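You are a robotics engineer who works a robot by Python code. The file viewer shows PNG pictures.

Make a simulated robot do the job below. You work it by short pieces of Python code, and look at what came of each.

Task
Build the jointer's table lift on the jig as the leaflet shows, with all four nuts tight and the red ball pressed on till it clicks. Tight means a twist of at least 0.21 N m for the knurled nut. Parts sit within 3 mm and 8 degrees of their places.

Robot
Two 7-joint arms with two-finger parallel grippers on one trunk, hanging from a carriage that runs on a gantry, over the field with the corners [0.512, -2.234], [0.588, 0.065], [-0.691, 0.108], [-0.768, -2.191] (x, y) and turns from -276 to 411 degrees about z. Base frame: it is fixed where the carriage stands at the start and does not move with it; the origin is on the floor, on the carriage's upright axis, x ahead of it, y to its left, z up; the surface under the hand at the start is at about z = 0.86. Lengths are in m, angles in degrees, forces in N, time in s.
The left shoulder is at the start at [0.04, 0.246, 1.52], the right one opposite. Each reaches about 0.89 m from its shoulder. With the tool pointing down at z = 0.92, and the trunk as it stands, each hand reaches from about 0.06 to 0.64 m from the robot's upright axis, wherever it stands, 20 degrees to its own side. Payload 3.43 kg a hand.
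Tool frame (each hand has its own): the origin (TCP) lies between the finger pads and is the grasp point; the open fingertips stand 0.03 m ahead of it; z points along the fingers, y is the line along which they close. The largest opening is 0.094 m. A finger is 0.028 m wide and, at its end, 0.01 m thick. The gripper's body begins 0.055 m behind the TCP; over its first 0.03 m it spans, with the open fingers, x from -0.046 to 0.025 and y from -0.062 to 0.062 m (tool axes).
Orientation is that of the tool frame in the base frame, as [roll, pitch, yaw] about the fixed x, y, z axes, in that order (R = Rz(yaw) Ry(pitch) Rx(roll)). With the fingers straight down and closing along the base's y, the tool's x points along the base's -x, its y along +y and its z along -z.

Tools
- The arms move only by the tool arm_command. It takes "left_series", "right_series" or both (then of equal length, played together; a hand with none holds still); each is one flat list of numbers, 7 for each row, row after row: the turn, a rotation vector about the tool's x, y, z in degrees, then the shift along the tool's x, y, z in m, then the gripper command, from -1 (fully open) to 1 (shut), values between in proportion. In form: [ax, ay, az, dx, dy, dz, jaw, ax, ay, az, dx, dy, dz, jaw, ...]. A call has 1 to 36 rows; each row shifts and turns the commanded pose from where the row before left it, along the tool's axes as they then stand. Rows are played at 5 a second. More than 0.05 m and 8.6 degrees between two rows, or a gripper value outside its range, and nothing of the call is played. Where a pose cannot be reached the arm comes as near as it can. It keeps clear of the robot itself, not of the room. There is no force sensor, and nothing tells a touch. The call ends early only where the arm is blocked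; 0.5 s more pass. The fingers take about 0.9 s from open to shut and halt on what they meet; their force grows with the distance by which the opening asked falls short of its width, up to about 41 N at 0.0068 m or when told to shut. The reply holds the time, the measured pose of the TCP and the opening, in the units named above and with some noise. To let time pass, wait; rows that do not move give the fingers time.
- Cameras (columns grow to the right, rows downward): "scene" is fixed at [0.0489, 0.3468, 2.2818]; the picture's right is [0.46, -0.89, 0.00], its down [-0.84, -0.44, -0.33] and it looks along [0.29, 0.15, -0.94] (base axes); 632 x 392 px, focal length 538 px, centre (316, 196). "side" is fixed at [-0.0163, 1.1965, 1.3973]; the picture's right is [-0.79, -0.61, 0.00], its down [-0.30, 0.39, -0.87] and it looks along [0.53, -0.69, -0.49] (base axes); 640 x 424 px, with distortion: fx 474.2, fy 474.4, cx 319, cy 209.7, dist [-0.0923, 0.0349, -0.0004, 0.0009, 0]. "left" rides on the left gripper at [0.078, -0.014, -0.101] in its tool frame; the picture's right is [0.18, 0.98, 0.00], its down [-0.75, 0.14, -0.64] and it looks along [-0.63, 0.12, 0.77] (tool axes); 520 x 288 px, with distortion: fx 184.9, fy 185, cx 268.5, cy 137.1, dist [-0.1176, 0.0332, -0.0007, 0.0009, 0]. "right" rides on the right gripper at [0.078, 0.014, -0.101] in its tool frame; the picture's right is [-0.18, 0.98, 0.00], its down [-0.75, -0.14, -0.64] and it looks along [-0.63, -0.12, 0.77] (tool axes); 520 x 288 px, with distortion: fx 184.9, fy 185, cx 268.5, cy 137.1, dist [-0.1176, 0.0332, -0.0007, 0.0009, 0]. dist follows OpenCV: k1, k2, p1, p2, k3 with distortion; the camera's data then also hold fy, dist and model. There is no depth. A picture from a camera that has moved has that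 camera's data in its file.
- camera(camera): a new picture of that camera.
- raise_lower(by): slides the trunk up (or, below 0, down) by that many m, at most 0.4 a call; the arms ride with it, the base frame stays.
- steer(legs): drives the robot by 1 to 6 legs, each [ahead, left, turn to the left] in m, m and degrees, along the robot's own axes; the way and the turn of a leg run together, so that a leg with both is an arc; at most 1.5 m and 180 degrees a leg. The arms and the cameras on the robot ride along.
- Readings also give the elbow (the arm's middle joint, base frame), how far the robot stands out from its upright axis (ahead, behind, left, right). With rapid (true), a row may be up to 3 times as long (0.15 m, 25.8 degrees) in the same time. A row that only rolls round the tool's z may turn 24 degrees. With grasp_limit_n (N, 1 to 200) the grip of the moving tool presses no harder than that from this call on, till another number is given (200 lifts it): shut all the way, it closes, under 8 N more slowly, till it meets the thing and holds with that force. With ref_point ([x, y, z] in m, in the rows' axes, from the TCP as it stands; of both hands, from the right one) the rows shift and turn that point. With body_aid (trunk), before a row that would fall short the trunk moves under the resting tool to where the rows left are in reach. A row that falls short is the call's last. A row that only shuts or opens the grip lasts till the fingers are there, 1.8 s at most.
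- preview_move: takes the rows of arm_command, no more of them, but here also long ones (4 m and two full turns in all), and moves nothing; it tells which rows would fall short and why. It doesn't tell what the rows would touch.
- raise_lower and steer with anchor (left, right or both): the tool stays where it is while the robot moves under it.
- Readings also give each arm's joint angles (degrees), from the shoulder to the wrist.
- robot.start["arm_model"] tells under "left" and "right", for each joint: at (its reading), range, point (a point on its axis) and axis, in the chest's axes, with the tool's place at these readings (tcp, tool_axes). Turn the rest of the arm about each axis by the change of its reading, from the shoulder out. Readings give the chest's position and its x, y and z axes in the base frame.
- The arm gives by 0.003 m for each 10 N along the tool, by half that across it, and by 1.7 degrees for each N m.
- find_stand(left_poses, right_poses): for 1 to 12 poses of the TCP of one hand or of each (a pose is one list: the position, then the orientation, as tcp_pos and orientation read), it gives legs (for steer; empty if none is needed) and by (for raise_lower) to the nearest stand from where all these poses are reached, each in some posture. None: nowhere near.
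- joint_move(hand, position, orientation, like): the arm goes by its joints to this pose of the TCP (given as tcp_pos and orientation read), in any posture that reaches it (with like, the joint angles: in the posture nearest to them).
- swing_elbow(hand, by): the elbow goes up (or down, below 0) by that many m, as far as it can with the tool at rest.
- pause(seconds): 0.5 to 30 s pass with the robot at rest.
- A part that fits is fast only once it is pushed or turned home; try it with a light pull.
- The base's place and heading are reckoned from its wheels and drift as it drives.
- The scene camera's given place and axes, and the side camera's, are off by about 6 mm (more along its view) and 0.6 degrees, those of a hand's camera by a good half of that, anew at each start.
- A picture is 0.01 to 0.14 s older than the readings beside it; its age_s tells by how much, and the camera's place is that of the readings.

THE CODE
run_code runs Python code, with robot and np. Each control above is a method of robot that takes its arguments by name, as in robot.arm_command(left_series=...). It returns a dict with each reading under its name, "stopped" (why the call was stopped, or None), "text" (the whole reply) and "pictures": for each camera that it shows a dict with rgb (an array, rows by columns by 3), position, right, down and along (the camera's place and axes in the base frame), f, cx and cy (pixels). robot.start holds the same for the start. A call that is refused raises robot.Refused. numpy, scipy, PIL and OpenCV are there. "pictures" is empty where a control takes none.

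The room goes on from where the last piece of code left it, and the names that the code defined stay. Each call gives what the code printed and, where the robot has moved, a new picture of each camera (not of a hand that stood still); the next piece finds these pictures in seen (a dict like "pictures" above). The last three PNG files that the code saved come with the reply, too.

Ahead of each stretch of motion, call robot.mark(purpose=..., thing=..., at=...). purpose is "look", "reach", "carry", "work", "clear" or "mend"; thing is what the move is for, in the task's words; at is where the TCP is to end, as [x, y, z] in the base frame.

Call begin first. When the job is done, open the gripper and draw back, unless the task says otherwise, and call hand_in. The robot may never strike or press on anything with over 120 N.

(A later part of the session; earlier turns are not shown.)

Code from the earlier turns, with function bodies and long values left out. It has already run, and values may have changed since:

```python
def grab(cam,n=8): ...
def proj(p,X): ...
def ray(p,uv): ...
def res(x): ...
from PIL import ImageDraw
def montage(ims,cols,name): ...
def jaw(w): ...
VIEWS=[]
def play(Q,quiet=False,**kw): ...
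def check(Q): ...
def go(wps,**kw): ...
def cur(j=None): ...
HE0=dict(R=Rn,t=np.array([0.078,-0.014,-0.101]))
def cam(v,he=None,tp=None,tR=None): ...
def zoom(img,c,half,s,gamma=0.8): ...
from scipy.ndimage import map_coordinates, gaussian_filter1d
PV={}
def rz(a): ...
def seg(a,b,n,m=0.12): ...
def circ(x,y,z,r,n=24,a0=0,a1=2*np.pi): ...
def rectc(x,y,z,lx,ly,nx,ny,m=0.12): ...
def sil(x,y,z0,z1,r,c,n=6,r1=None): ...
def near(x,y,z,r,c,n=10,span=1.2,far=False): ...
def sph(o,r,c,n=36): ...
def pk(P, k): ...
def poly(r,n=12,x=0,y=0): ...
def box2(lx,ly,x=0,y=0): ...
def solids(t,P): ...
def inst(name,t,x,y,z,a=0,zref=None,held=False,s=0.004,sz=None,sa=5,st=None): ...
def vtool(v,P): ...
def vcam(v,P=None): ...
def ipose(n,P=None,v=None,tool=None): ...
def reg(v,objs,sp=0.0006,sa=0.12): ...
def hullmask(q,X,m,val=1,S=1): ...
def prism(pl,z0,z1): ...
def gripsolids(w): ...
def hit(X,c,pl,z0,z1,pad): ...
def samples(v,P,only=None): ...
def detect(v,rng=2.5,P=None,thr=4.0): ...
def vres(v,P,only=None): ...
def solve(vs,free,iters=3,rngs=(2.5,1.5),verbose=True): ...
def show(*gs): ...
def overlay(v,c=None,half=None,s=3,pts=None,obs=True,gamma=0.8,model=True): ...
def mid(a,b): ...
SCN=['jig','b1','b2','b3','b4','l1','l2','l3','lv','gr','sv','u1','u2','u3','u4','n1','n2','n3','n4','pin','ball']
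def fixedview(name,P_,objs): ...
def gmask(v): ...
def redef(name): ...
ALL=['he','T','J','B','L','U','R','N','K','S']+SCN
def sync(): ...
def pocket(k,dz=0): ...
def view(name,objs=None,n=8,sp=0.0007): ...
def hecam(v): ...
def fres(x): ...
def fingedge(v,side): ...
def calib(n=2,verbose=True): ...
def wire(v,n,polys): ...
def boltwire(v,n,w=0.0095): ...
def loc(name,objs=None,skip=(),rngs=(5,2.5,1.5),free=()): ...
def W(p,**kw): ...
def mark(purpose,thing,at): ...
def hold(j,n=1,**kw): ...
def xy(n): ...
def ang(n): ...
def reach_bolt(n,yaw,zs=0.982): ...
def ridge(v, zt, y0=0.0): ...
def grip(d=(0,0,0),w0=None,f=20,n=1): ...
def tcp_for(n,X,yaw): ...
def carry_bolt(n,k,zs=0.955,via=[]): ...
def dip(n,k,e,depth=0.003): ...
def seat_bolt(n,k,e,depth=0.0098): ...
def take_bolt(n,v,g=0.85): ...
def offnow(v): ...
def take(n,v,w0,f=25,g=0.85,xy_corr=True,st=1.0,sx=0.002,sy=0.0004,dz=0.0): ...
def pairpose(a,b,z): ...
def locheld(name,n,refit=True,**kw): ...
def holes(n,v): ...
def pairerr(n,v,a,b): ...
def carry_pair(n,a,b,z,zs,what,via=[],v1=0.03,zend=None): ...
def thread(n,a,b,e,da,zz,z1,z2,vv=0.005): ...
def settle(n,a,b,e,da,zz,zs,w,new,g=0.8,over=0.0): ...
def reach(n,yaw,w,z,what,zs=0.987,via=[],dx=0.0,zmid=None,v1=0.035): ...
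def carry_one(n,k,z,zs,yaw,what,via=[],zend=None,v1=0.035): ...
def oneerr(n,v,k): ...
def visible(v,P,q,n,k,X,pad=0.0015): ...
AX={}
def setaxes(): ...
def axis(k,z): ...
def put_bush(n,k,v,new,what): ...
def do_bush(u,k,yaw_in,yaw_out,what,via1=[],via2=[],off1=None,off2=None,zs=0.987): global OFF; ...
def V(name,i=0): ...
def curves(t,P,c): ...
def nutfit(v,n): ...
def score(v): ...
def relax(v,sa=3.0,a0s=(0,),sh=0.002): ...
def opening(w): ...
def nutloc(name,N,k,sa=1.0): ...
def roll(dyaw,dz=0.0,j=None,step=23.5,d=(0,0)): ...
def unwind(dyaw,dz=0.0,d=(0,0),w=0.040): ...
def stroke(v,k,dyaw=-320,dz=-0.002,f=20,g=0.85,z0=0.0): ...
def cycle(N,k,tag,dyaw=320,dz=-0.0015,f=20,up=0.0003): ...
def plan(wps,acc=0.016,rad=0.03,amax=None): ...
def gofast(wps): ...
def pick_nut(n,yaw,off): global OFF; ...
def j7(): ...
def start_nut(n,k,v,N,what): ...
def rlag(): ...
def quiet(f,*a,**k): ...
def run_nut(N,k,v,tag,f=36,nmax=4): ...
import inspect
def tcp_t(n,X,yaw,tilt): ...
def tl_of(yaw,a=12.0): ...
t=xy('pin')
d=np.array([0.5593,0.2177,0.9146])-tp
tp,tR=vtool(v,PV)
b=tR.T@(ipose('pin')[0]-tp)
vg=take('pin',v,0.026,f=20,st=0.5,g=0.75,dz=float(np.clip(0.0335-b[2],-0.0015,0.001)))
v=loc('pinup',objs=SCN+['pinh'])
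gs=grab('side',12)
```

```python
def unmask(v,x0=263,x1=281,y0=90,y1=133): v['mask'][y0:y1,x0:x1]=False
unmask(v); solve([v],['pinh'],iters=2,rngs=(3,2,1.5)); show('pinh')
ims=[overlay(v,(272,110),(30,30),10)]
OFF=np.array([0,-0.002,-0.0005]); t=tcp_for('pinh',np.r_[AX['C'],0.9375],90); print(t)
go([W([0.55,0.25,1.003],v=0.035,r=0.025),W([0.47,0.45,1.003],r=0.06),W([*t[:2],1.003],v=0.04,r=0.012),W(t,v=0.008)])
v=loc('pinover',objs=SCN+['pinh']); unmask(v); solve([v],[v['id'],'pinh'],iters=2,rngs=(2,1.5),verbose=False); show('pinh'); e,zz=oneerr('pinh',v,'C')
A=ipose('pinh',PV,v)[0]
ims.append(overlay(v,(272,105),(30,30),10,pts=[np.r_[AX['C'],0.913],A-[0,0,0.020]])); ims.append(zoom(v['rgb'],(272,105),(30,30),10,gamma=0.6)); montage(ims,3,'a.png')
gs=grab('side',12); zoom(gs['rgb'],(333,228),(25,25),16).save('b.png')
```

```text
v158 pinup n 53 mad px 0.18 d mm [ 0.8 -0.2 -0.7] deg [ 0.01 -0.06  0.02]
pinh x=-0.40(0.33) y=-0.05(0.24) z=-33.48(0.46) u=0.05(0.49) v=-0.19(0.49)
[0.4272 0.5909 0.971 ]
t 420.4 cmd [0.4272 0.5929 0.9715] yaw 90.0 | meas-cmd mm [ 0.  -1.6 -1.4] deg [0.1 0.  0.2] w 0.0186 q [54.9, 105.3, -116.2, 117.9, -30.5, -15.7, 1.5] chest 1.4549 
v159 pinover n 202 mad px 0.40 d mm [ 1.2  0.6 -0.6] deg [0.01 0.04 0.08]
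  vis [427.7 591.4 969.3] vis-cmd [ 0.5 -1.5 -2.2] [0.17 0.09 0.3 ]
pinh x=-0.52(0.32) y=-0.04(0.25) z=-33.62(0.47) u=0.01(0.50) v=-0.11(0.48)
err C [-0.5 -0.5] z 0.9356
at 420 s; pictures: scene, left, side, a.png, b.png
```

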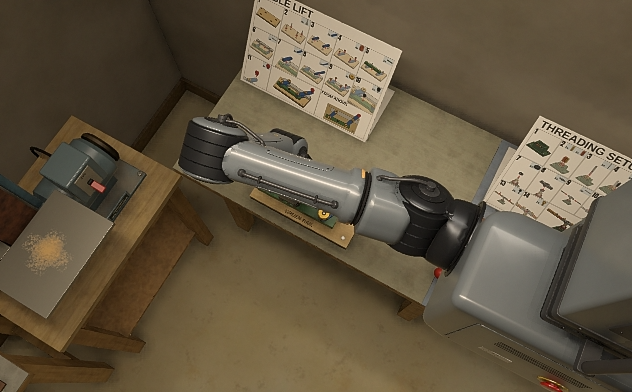

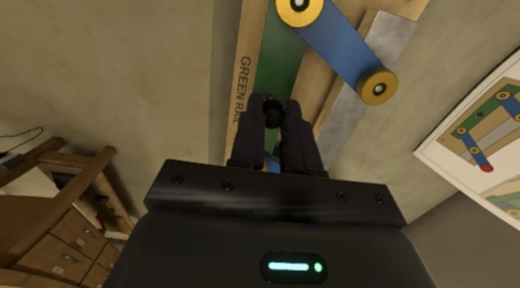

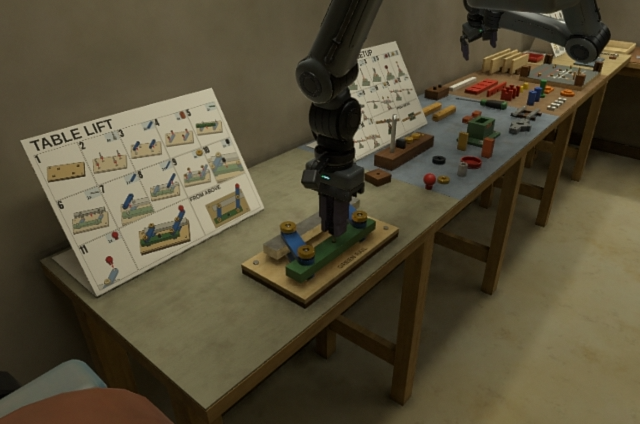

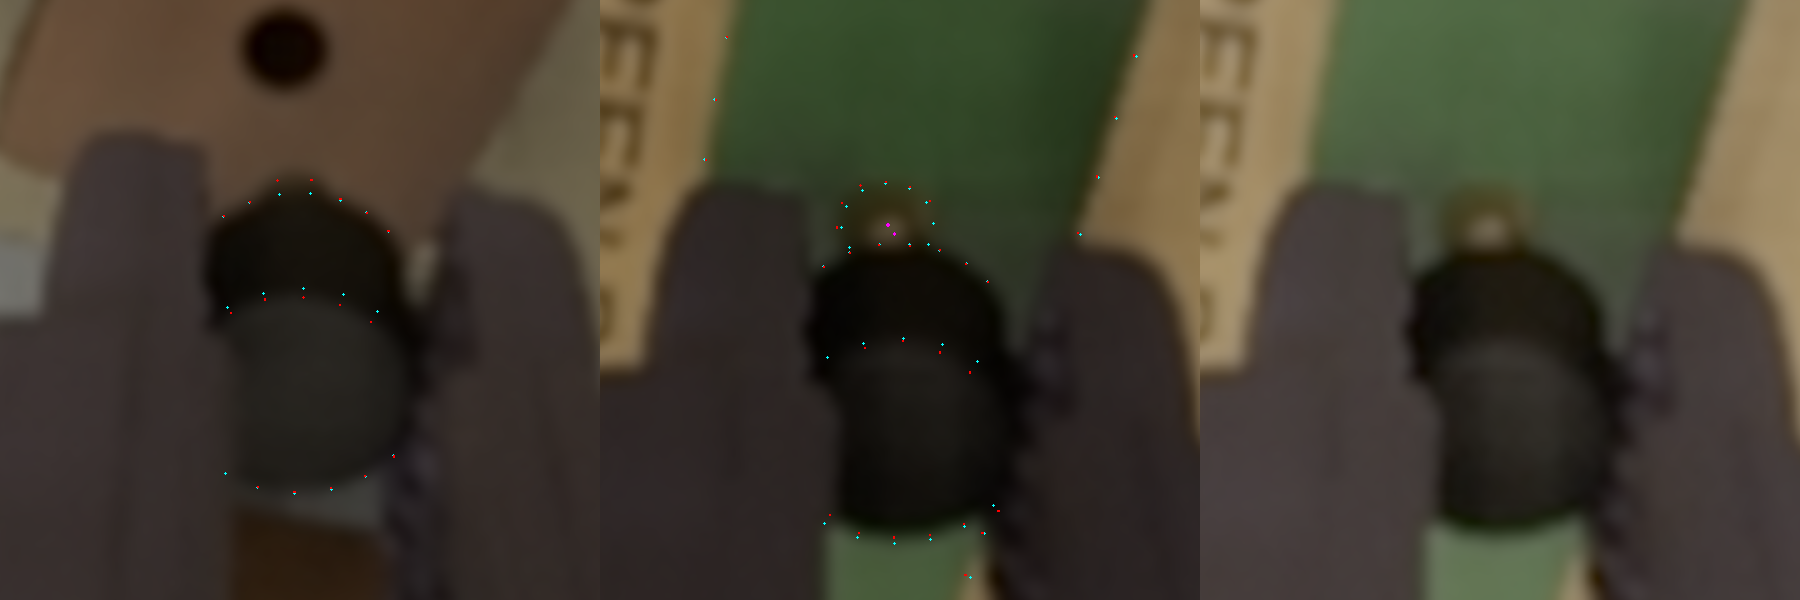

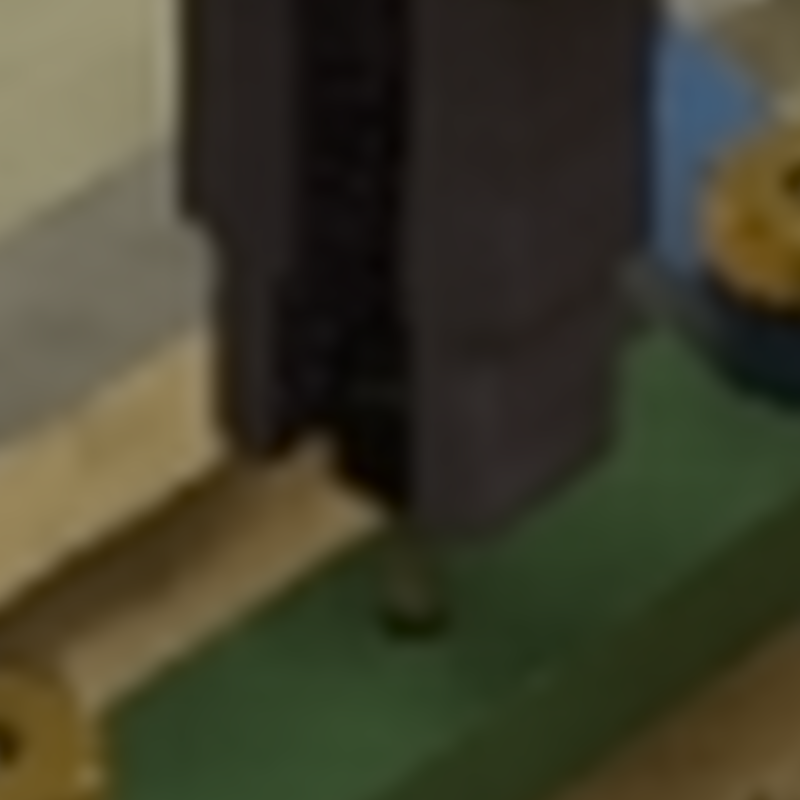

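```python
go([dict(d=[e[0],e[1],-0.001],v=0.003,r=0.001),dict(d=[0,0,-0.011],v=0.005)])
v=loc('pinin',objs=SCN+['pinh']); unmask(v); solve([v],[v['id'],'pinh'],iters=2,rngs=(2,1.5),verbose=False); show('pinh'); e,zz=oneerr('pinh',v,'C')
dzc=vtool(v,PV)[0][2]-v['cmd'][2]; print(dzc)
ims=[overlay(v,(272,105),(30,30),10,pts=[np.r_[AX['C'],0.913]])]
if dzc<0.001 and np.linalg.norm(e)<0.0015 and zz<0.928:
    go([dict(d=[e[0]*0.5,e[1]*0.5,0.9105-zz],v=0.005)])
    v=loc('pinseat',objs=SCN+['pinh']); unmask(v); solve([v],[v['id'],'pinh'],iters=2,rngs=(2,1.5),verbose=False); show('pinh'); e,zz=oneerr('pinh',v,'C')
    ims.append(overlay(v,(272,105),(30,30),10,pts=[np.r_[AX['C'],0.913]]))
montage(ims,2,'a.png')
gs=grab('side',12); zoom(gs['rgb'],(333,228),(25,25),16).save('b.png')
```

```text
t 421.4 cmd [0.4267 0.5924 0.9595] yaw 90.0 | meas-cmd mm [ 0.2 -0.6 -3.3] deg [0.1 0.  0.2] w 0.0186 q [54.2, 103.0, -117.7, 116.0, -28.1, -15.7, 1.6] chest 1.4549 
v160 pinin n 190 mad px 0.34 d mm [1.4 0.8 0.4] deg [0.03 0.02 0.06]
  vis [427.1 592.3 956.8] vis-cmd [ 0.5 -0.1 -2.7] [0.16 0.06 0.25]
pinh x=-0.31(0.33) y=-0.00(0.27) z=-33.61(0.47) u=0.03(0.50) v=-0.10(0.49)
err C [ 0.1 -1.6] z 0.9232
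-0.0026975424626406452
at 421 s; pictures: scene, left, side, a.png, b.png
```

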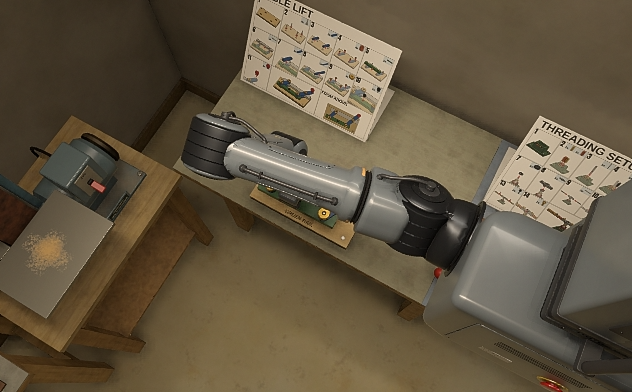

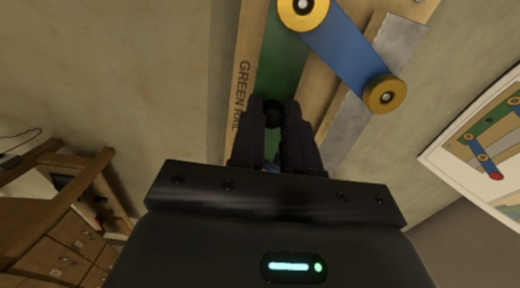

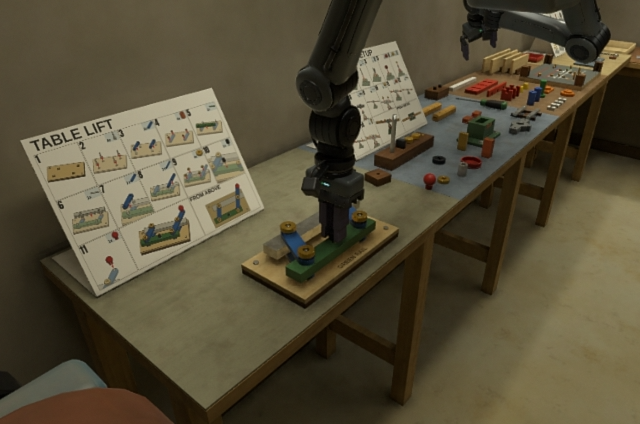

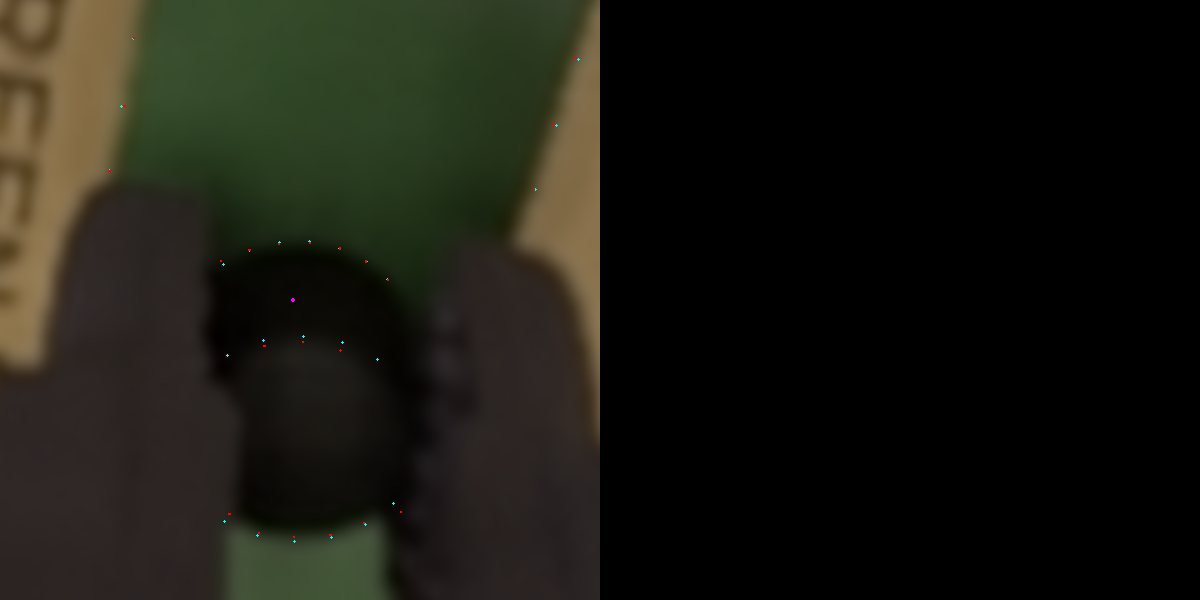

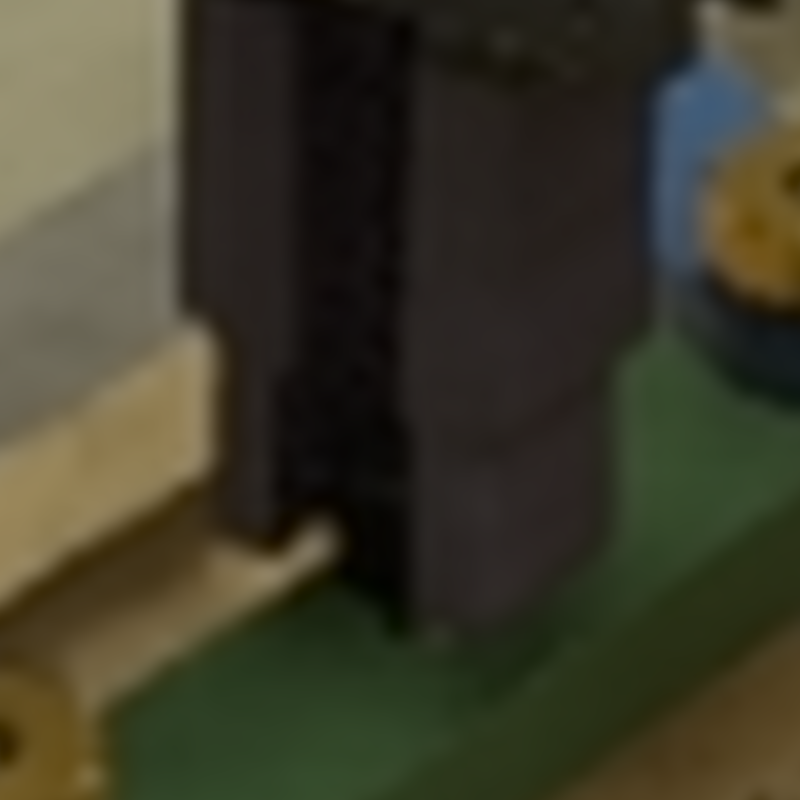

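```python
go([dict(d=[0,-0.0011,-0.003],v=0.004,r=0.001),dict(d=[0,0,0.9100-zz+0.003],v=0.005)])
v=loc('pinseat',objs=SCN+['pinh']); unmask(v); solve([v],[v['id'],'pinh'],iters=2,rngs=(2,1.5),verbose=False); show('pinh'); e,zz=oneerr('pinh',v,'C')
overlay(v,(272,105),(30,30),10,pts=[np.r_[AX['C'],0.913]]).save('a.png')
gs=grab('side',12); zoom(gs['rgb'],(333,228),(25,25),16).save('b.png')
```

```text
t 422.2 cmd [0.4267 0.5913 0.9463] yaw 90.0 | meas-cmd mm [-0.7 -0.1  2.9] deg [ 0.2 -0.1  0.2] w 0.0186 q [53.5, 101.4, -118.7, 115.1, -26.3, -16.1, 1.9] chest 1.4545 
v161 pinseat n 174 mad px 0.38 d mm [ 0.8  0.3 -0.9] deg [0.01 0.08 0.1 ]
  vis [426.4 590.9 948.3] vis-cmd [-0.3 -0.4  2. ] [0.3  0.02 0.27]
pinh x=-0.46(0.33) y=0.02(0.26) z=-33.65(0.47) u=0.01(0.50) v=-0.09(0.49)
err C [ 0.8 -0.2] z 0.9146
at 422 s; pictures: scene, left, side, a.png, b.png
```

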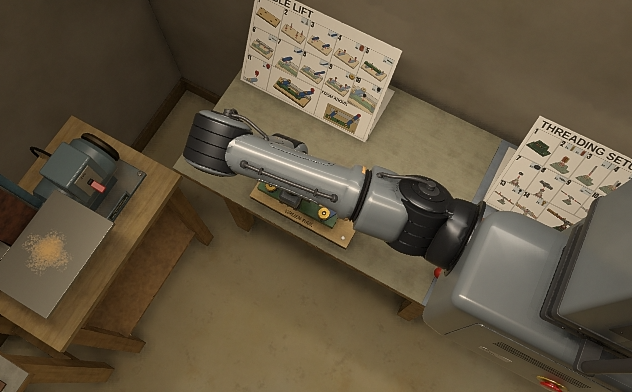

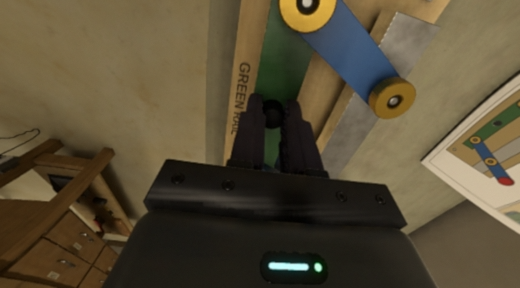

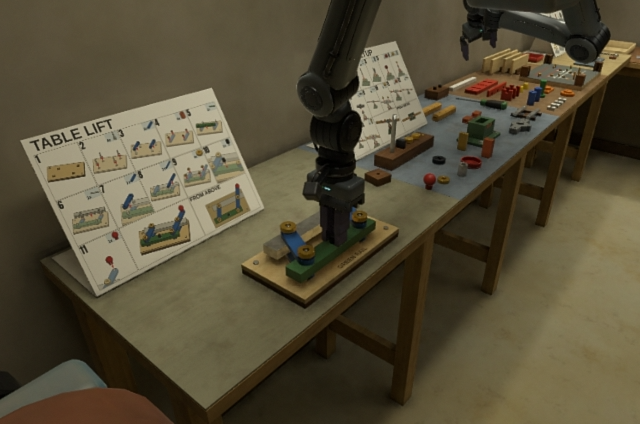

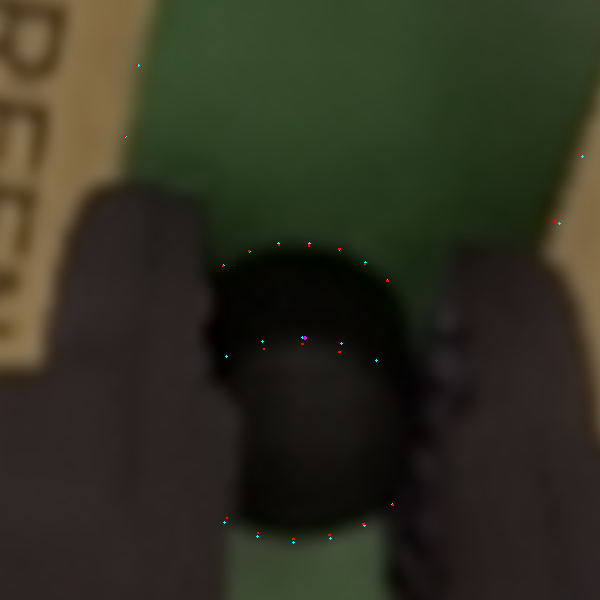

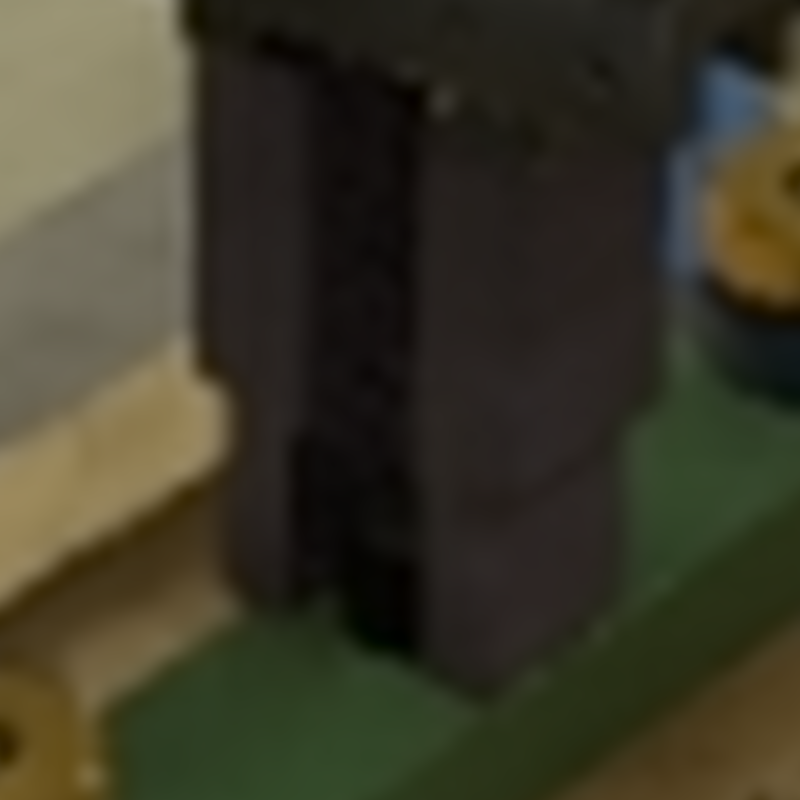

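```python
print(PV['GR.z']+PV['R.t'], PV['LV.z'],PV['LL1.z'],PV['L.t'],PV['LV.z']+PV['L.t'],{k:round(PV[k],5) for k in PV if k[:2] in('L.','R.','S.')})
c=np.array([0.569,0.432]); ims=[]
for i,w in enumerate(VIEWS):
    if i<91: continue
    tp,tR=vtool(w,PV); q=cam(w,dict(t=HE0['t'],R=HE0['R']),tp,tR) if False else None
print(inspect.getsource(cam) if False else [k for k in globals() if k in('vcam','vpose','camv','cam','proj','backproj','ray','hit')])
import types
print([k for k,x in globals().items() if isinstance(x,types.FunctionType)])
```

```text
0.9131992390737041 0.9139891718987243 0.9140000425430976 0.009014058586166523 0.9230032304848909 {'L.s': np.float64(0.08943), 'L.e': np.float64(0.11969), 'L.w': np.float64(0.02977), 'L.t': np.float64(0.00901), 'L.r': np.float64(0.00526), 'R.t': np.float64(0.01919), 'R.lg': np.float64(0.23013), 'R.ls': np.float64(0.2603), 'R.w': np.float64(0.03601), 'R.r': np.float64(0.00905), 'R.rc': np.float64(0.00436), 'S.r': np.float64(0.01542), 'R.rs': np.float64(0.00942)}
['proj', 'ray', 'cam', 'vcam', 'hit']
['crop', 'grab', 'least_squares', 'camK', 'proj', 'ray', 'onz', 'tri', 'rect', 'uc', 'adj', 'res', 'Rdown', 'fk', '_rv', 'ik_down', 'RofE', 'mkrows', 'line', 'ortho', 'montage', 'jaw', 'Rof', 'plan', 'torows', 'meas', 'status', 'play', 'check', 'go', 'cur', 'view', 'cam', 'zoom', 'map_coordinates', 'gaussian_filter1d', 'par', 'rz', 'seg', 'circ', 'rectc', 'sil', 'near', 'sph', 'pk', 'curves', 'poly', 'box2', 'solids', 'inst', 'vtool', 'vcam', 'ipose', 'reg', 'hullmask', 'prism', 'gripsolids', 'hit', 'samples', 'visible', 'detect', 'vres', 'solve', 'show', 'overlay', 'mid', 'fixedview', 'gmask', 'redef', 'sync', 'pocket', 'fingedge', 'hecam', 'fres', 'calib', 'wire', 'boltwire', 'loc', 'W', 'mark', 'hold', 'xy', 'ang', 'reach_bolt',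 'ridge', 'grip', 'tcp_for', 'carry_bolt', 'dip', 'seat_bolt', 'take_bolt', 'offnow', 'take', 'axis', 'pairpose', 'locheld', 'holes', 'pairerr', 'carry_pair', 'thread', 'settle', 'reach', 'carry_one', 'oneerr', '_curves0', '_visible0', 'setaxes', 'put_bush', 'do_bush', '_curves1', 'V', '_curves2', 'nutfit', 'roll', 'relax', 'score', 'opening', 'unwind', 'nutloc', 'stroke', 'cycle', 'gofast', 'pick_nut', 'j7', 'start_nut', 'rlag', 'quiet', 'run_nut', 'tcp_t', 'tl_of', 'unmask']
at 422 s; pictures: none, as the robot has not moved
```

```python
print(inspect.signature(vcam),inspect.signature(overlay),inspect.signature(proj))
Lp=ipose('LV'); c=Lp[0]+Lp[1]@np.array([0.1197,0,0.009]); print(c)
ims=[];sel=[]
for i,w in enumerate(VIEWS):
    if i<91: continue
    q=vcam(w,PV); uv=proj(q,np.array([c,c+[0,0,0.012]])); dd=c-q['position']; 
    if dd@q['along']<0.03: continue
    u0,v0=uv[0]
    if 8<u0<512 and 8<v0<280 and not w['mask'][int(v0),int(u0)] and np.linalg.norm(dd)<0.24 and dd@q['along']/np.linalg.norm(dd)>0.5:
        sel.append(i); print(i,w['name'],uv.round(1).tolist(),np.linalg.norm(dd).round(3),round(float(w['cmd'][3])))
for i in sel[:18]:
    w=VIEWS[i]; q=vcam(w,PV); uv=proj(q,np.array([c,c+[0,0,0.012]])); im=zoom(w['rgb'],uv.mean(0),18,8); d=ImageDraw.Draw(im); x0,y0,s=im.info['o']
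    for p in uv: x,y=(p[0]-x0+.5)*s,(p[1]-y0+.5)*s; d.ellipse([x-1.5,y-1.5,x+1.5,y+1.5],fill=(255,0,255))
    d.text((3,3),str(i)); ims.append(im)
montage(ims,6,'a.png')
```

```text
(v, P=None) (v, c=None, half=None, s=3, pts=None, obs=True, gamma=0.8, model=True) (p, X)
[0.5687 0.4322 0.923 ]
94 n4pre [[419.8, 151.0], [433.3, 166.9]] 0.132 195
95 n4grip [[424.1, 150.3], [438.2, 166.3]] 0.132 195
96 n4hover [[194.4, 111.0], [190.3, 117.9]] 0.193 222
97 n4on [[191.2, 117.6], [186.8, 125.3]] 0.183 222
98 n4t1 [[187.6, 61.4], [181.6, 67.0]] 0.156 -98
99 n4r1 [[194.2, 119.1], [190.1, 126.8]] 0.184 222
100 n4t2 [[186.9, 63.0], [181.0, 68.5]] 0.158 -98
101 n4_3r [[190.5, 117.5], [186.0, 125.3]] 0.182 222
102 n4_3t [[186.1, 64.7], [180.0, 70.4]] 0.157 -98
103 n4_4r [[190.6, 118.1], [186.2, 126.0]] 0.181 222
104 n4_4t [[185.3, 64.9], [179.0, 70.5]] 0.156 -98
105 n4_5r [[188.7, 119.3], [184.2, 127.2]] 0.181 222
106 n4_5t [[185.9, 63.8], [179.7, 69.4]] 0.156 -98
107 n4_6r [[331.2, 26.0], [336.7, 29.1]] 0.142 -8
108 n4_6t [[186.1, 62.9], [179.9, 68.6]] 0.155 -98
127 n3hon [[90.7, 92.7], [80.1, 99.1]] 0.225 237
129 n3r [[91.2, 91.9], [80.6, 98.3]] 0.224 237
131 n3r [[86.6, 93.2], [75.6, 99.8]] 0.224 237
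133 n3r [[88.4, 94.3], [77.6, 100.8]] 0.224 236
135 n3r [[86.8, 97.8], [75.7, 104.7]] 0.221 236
at 422 s; pictures: a.png
```

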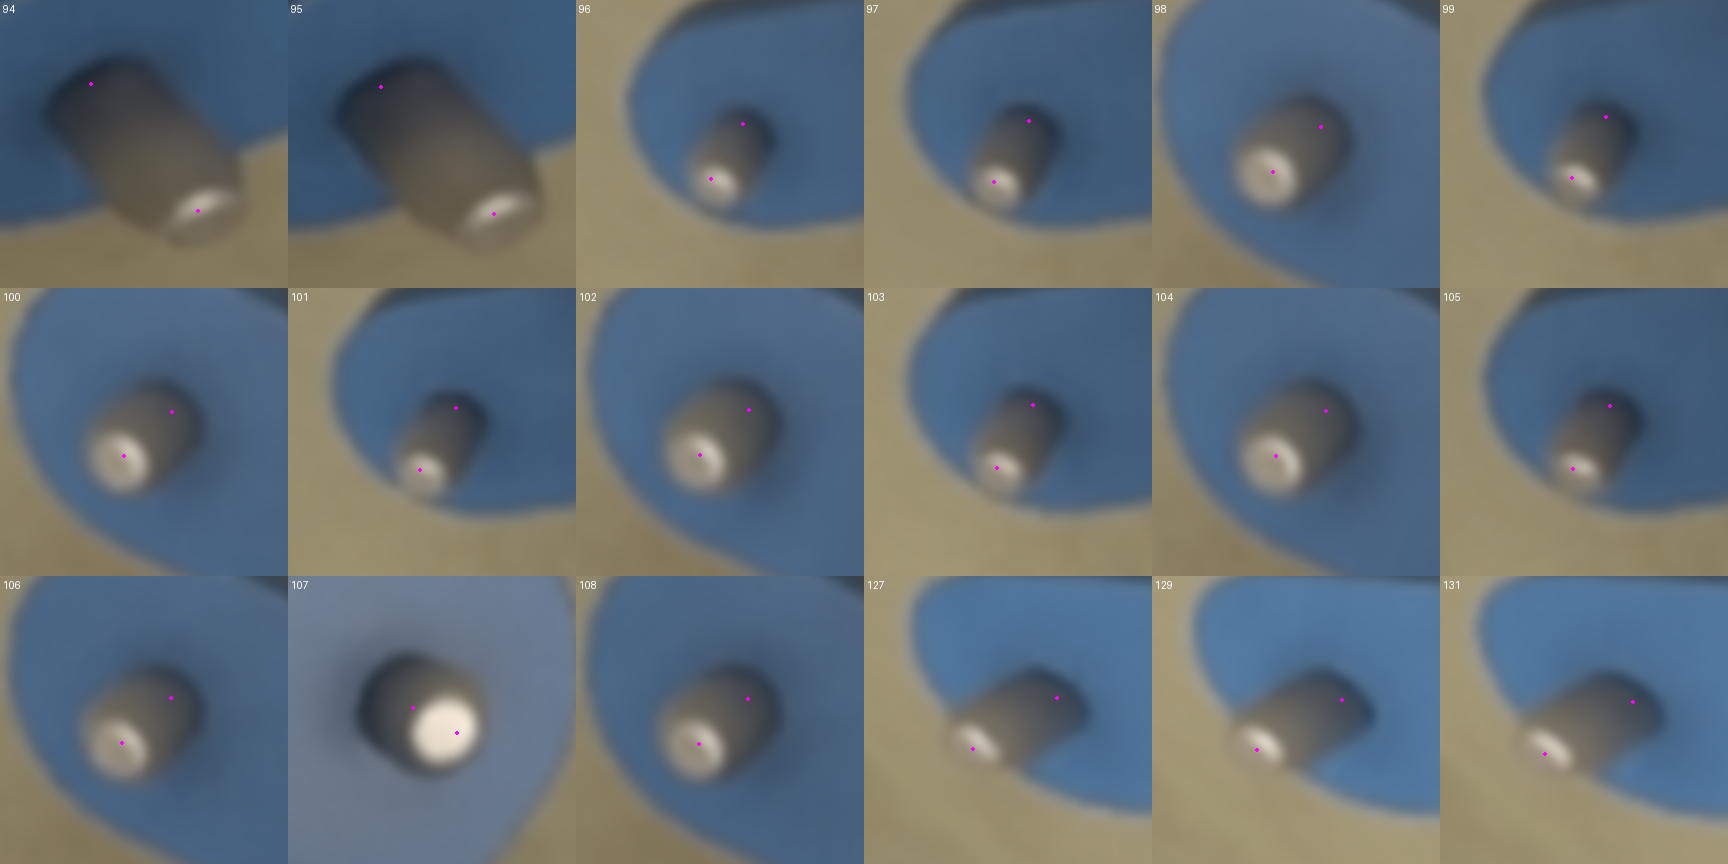

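```python
obs={94:(4,5),96:(4,7),97:(3,8),98:(-7,6),100:(-5,6),101:(2,6),107:(-12,-2),127:(3,-3),129:(4,-3),131:(3,-3)}
from scipy.optimize import least_squares as lsq
def tri_(obs,X0):
    O=[(vcam(VIEWS[i],PV),proj(vcam(VIEWS[i],PV),X0[None])[0]+np.array(o)/8) for i,o in obs.items()]
    r=lsq(lambda X:np.concatenate([proj(q,X[None])[0]-uv for q,uv in O]),X0); return r.x,r.fun.round(2)
PT,rr=tri_(obs,c+[0,0,0.012]); print(PT,rr)
show('ball'); ims=[]
for i in (154,155,157):
    w=VIEWS[i]; q=vcam(w,PV); B=ipose('ball')[0]; uv=proj(q,np.array([B,B-[0,0,0.012]])); print(w['name'])
    ims.append(overlay(w,uv.mean(0),(34,34),8,pts=[np.r_[B[:2]+0.008*np.array([np.cos(a),np.sin(a)]),PV['T.z']] for a in np.linspace(0,6.28,16)]))
montage(ims,3,'a.png')
```

```text
[0.5689 0.4326 0.935 ] [-0.3  -0.13 -0.22 -0.42 -0.08 -0.53  0.73 -0.08  0.5  -0.08  0.05 -0.28  0.81 -0.16  0.01  0.93 -0.11  0.93  0.03  0.94]
ball x=433.05(0.34) y=174.63(0.31) z=884.09(0.24)
pinhover
pinpre
pinup
at 422 s; pictures: a.png
```

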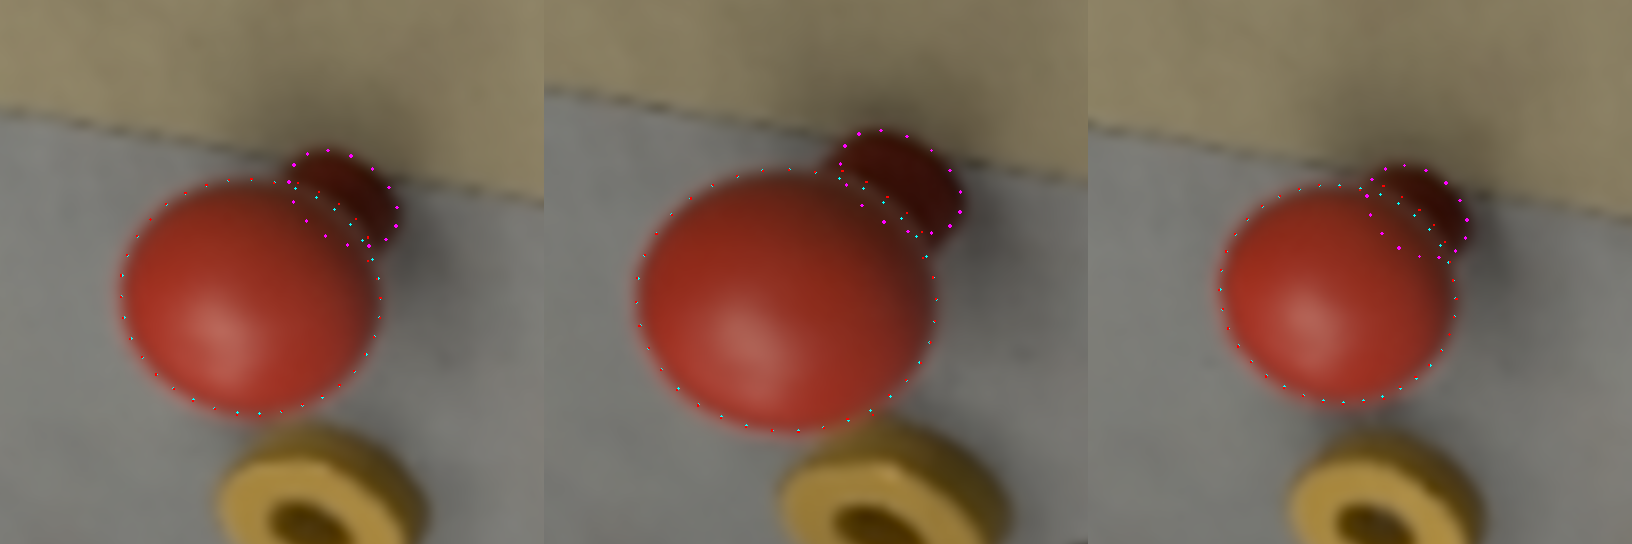

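```python
inst('PIN','pin',*AX['C'],0.9142); SCN.append('PIN'); ALL.append('PIN')
AX['K']=PT[:2].copy()
OFF=np.array([0.0005,-0.0015,-0.001]); t=xy('ball')
wps=[dict(z=0.986,v=0.03,r=0.012),W([0.445,0.46,0.985],w=0.048,r=0.04),W([0.45,0.32,0.962],r=0.05),W([t[0],t[1]+0.008,0.958],r=0.02),W([*t,0.938],v=0.02)]
Q=plan(wps); print(len(Q),check(Q))
mark('clear','black pin',[*AX['C'],0.986]); hold(jaw(0.036))
v=loc('pinrel',free=['PIN']); show('PIN'); ims=[overlay(v,(272,110),(40,30),8)]
mark('reach','red ball',[*t,0.906]); go(wps)
v=loc('ballhover'); solve([v],[v['id'],'ball'],iters=2,rngs=(3,2,1.5),verbose=False); show('ball'); tp,tR=vtool(v,PV); print('in tool',tR.T@(ipose('ball')[0]-tp)*1000)
ims.append(overlay(v,(272,100),(40,30),8)); montage(ims,2,'a.png')
gs=grab('side',12); zoom(gs['rgb'],(325,235),(70,55),8).save('b.png')
```

```text
17 every row is in reach
t 423.0 cmd [0.4267 0.5913 0.9463] yaw 90.0 | meas-cmd mm [-1.8 -1.2 -0. ] deg [ 0.1 -0.1  0.2] w 0.0362 q [53.4, 101.2, -119.1, 114.9, -25.7, -16.0, 1.8] chest 1.454 
v162 pinrel n 192 mad px 0.33 d mm [ 1.3  0.4 -0.6] deg [0.03 0.07 0.09]
  vis [424.8 590.3 945.7] vis-cmd [-1.8 -1.  -0.6] [ 0.2  -0.    0.33]
PIN x=426.48(0.18) y=589.96(0.52) z=913.60(0.83)
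t 426.9 cmd [0.4325 0.1761 0.939 ] yaw 90.0 | meas-cmd mm [-0.2  0.2 -2. ] deg [-0.  -0.   0.1] w 0.048 q [56.8, 19.7, -121.9, 124.8, -72.1, -49.9, 106.3] chest 1.4502 
v163 ballhover n 29 mad px 0.16 d mm [ 1.1 -0.1 -0.2] deg [-0.   -0.02  0.  ]
  vis [432.5 176.3 937.2] vis-cmd [-0.1  0.2 -1.8] [-0.01 -0.04  0.11]
ball x=431.91(0.71) y=175.11(0.87) z=884.80(1.16)
in tool [-1.3188  0.4316 52.5214]
at 427 s; pictures: scene, left, side, a.png, b.png
```

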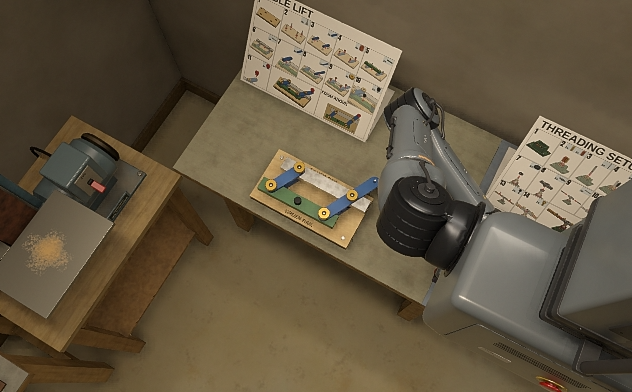

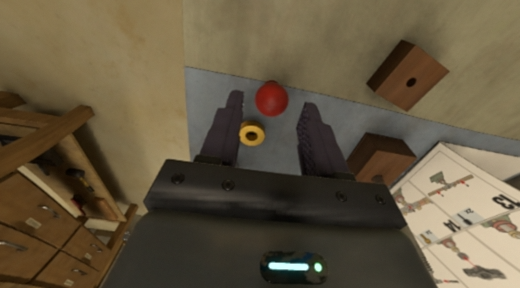

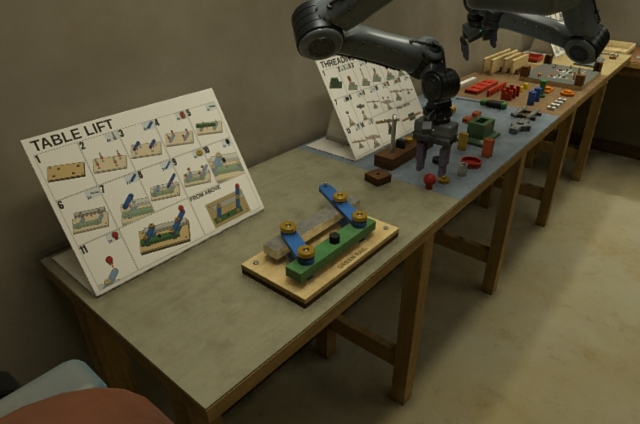

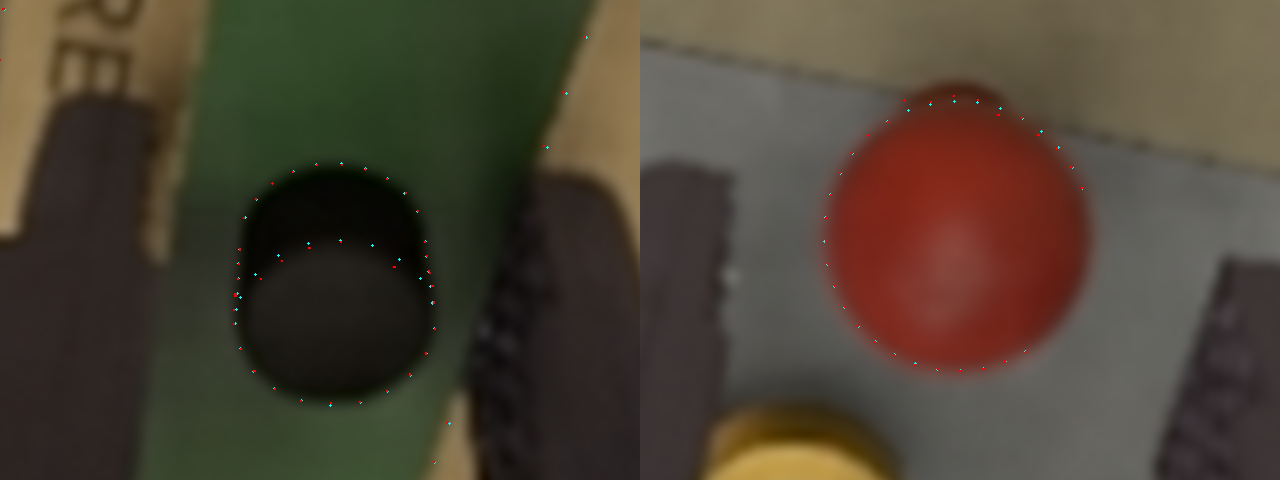

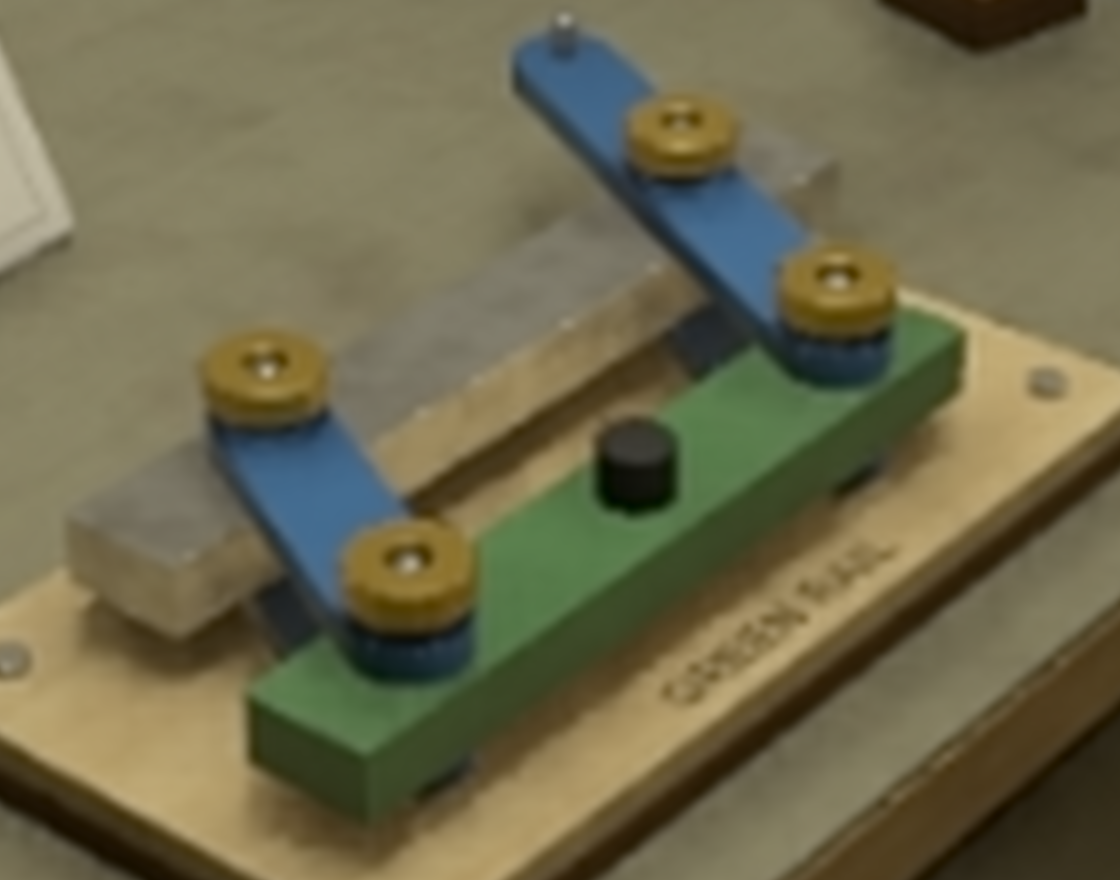

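```python
side0=gs['rgb'].copy()
d=ipose('ball')[0]+[0,0,0.022]-tp
go([dict(d=[d[0],d[1],d[2]*0.55],v=0.015,r=0.003),dict(d=[0,0,d[2]*0.45],v=0.007,w=0.042)])
v=loc('ballpre'); solve([v],[v['id'],'ball'],iters=2,rngs=(3,2,1.5),verbose=False); show('ball'); tp,tR=vtool(v,PV); b=tR.T@(ipose('ball')[0]-tp); print('in tool',b*1000)
B=ipose('ball')[0]
def ring(c,r,n=20): return [np.array(c)+r*np.array([np.cos(a),np.sin(a),0]) for a in np.linspace(0,6.283,n,endpoint=False)]
overlay(v,(272,115),(45,35),10,pts=ring(B-[0,0,0.0256],0.008)).save('a.png')
```

```text
t 428.4 cmd [0.433  0.1748 0.9085] yaw 90.0 | meas-cmd mm [ 1.1 -2.9 -2.7] deg [0.1 0.  0.1] w 0.042 q [54.3, 20.5, -123.0, 119.2, -64.9, -50.9, 97.3] chest 1.4502 
v164 ballpre n 17 mad px 0.20 d mm [ 0.6  0.6 -0.5] deg [ 0. -0. -0.]
  vis [433.5 172.9 906. ] vis-cmd [ 0.5 -1.9 -2.4] [0.13 0.01 0.11]
ball x=431.32(0.74) y=174.63(0.89) z=885.46(1.11)
in tool [ 2.2058 -1.6789 21.0324]
at 428 s; pictures: scene, left, side, a.png
```

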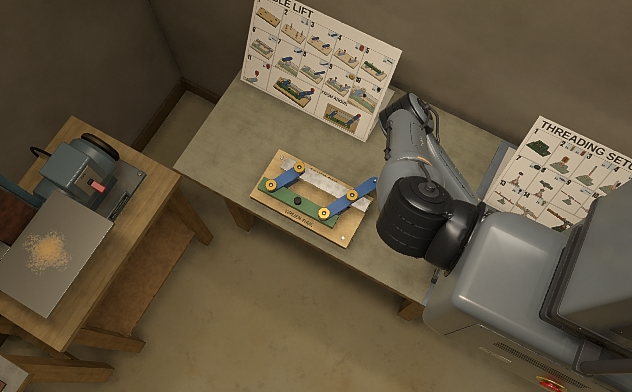

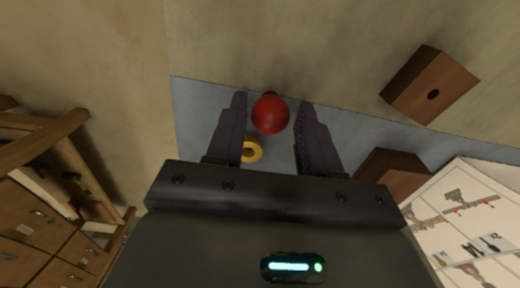

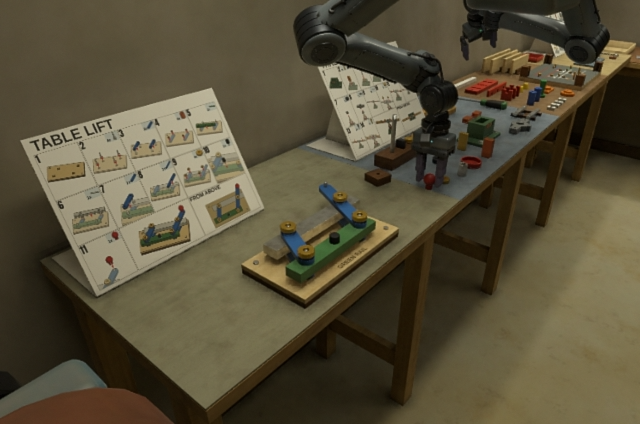

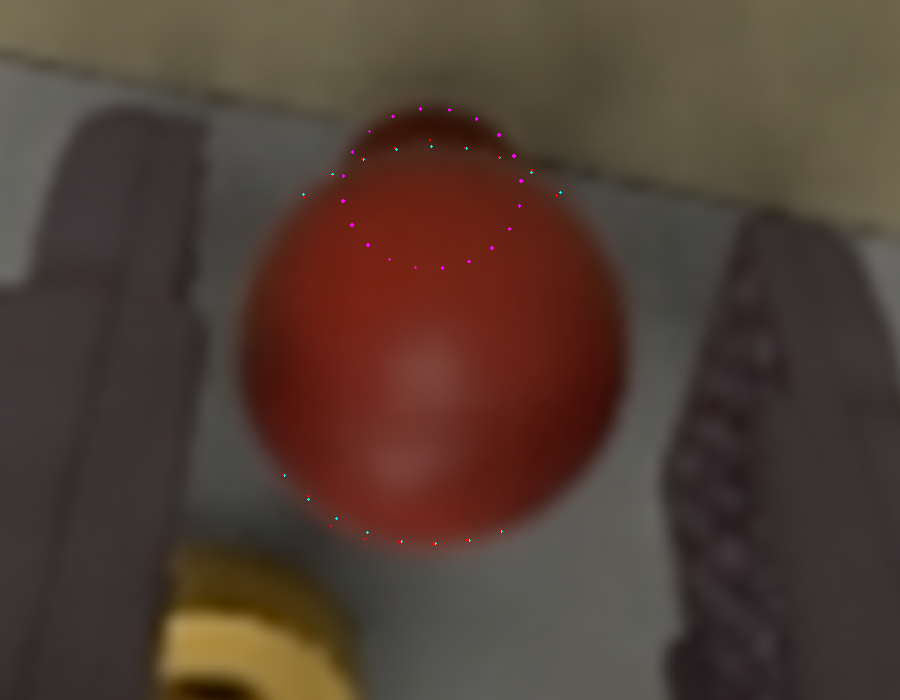

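```python
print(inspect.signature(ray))
def ballfit(v,b0,r=None,sect=(),ret=False):
    # b in tool frame
    tp,tR=vtool(v,PV); q=vcam(v,PV); a=np.asarray(v['rgb'],np.float32); f=(a[...,0]-a[...,1])/(a[...,0]+a[...,1]+10)
    f2=a[...,0]-1.25*a[...,1]
    b=np.array(b0,float); r0=r or PV['S.r']
    for it in range(3):
        C=tp+tR@b; n=C-q['position']; D=np.linalg.norm(n); n/=D; e1=np.cross(n,tR[:,1]); e1/=np.linalg.norm(e1); e2=np.cross(n,e1); al=np.arcsin(r0/D); dirs=[];uvs=[]
        for th in np.radians(np.arange(0,360,6)):
            ss=al*np.linspace(0.8,1.2,81); dd=np.cos(ss)[:,None]*n+np.sin(ss)[:,None]*(np.cos(th)*e1+np.sin(th)*e2); uv=proj(q,q['position']+0.1*dd)
            c0=proj(q,C[None])[0]; an=np.degrees(np.arctan2(uv[40,0]-c0[0],-(uv[40,1]-c0[1])))
            if abs(an)<38 or any(lo<an<hi for lo,hi in sect): continue
            p=map_coordinates(f2,[uv[:,1],uv[:,0]],order=3); g=-np.gradient(gaussian_filter1d(p,3)); k=np.argmax(g[8:-8])+8
            if g[k]>0.2: dirs.append(dd[k]);uvs.append(uv[k])
        dirs=np.array(dirs)
        def res_(b):
            n=tp+tR@b-q['position']; D=np.linalg.norm(n); return (np.arccos(dirs@n/D)-np.arcsin(r0/D))*185
        s=lsq(res_,b,loss='soft_l1',f_scale=0.2); b=s.x
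    print('ball in tool',(b*1000).round(2),'n',len(dirs),'mad',np.median(abs(s.fun)).round(2),'base',((tp+tR@b)*1000).round(1))
    return (b,np.array(uvs)) if ret else b
for i in (154,155,157,162,163):
    w=VIEWS[i]; tp,tR=vtool(w,PV); print(w['name'],end=' '); ballfit(w,tR.T@(np.array([0.4325,0.1747,0.8845])-tp),sect=((20,80),) if i<160 else ())
for r_ in (0.015,0.0152): ballfit(v,b,r=r_)
```

```text
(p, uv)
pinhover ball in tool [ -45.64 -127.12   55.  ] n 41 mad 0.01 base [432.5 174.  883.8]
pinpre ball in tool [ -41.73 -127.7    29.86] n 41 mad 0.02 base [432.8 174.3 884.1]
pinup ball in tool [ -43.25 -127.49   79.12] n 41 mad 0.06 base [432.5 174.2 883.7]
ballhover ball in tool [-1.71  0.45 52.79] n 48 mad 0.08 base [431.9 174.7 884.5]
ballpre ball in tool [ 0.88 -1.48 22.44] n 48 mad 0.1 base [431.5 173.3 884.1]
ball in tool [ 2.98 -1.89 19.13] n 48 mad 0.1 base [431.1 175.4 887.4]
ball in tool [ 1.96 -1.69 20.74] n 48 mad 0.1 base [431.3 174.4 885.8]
at 428 s; pictures: none, as the robot has not moved
```

```python
a=cur(jaw(0.036)); a[:3]+=[-0.0013,0.0006,0]; play([a])
v=view('ballpre2'); b=ballfit(v,[0,0,0.0225]); tp,tR=vtool(v,PV)
if abs(b[1])<0.0016:
    d=tR@np.array([0,b[1]+0.0001,0])*0.7 if abs(b[1])>0.0005 else np.zeros(3); d[2]=0
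    a=cur(); a[:3]+=d; c_=a.copy(); c_[6]=1
    play([a,c_] if np.any(d) else [c_],grasp_limit_n=38)
    v=view('ballgrip'); b=ballfit(v,[0,0,0.0225]); print(v['w'])
tp,tR=vtool(v,PV); B=tp+tR@b
overlay(v,(272,115),(45,35),10,pts=ring(B-[0,0,0.0256],0.008),model=False,obs=False).save('a.png')
gs=grab('side',12); zoom(gs['rgb'],(430,178),(22,22),16).save('b.png')
```

```text
t 428.8 cmd [0.4317 0.1754 0.9085] yaw 90.0 | meas-cmd mm [ 0.5 -1.5 -3. ] deg [0.1 0.  0.1] w 0.0373 q [54.2, 20.5, -123.1, 119.3, -64.9, -51.0, 97.4] chest 1.4502 
ball in tool [ 0.72 -0.78 23.15] n 48 mad 0.1 base [430.8 174.6 883.5]
t 429.5 cmd [0.4312 0.1754 0.9085] yaw 90.0 | meas-cmd mm [ 0.6 -1.1 -2.8] deg [0.1 0.  0.2] w 0.0297 q [54.7, 20.2, -124.0, 119.2, -63.9, -50.9, 97.3] chest 1.4525 
ball in tool [-2.46  0.98 25.62] n 48 mad 0.47 base [432.2 172.  881. ]
0.0297
at 430 s; pictures: scene, left, side, a.png, b.png
```

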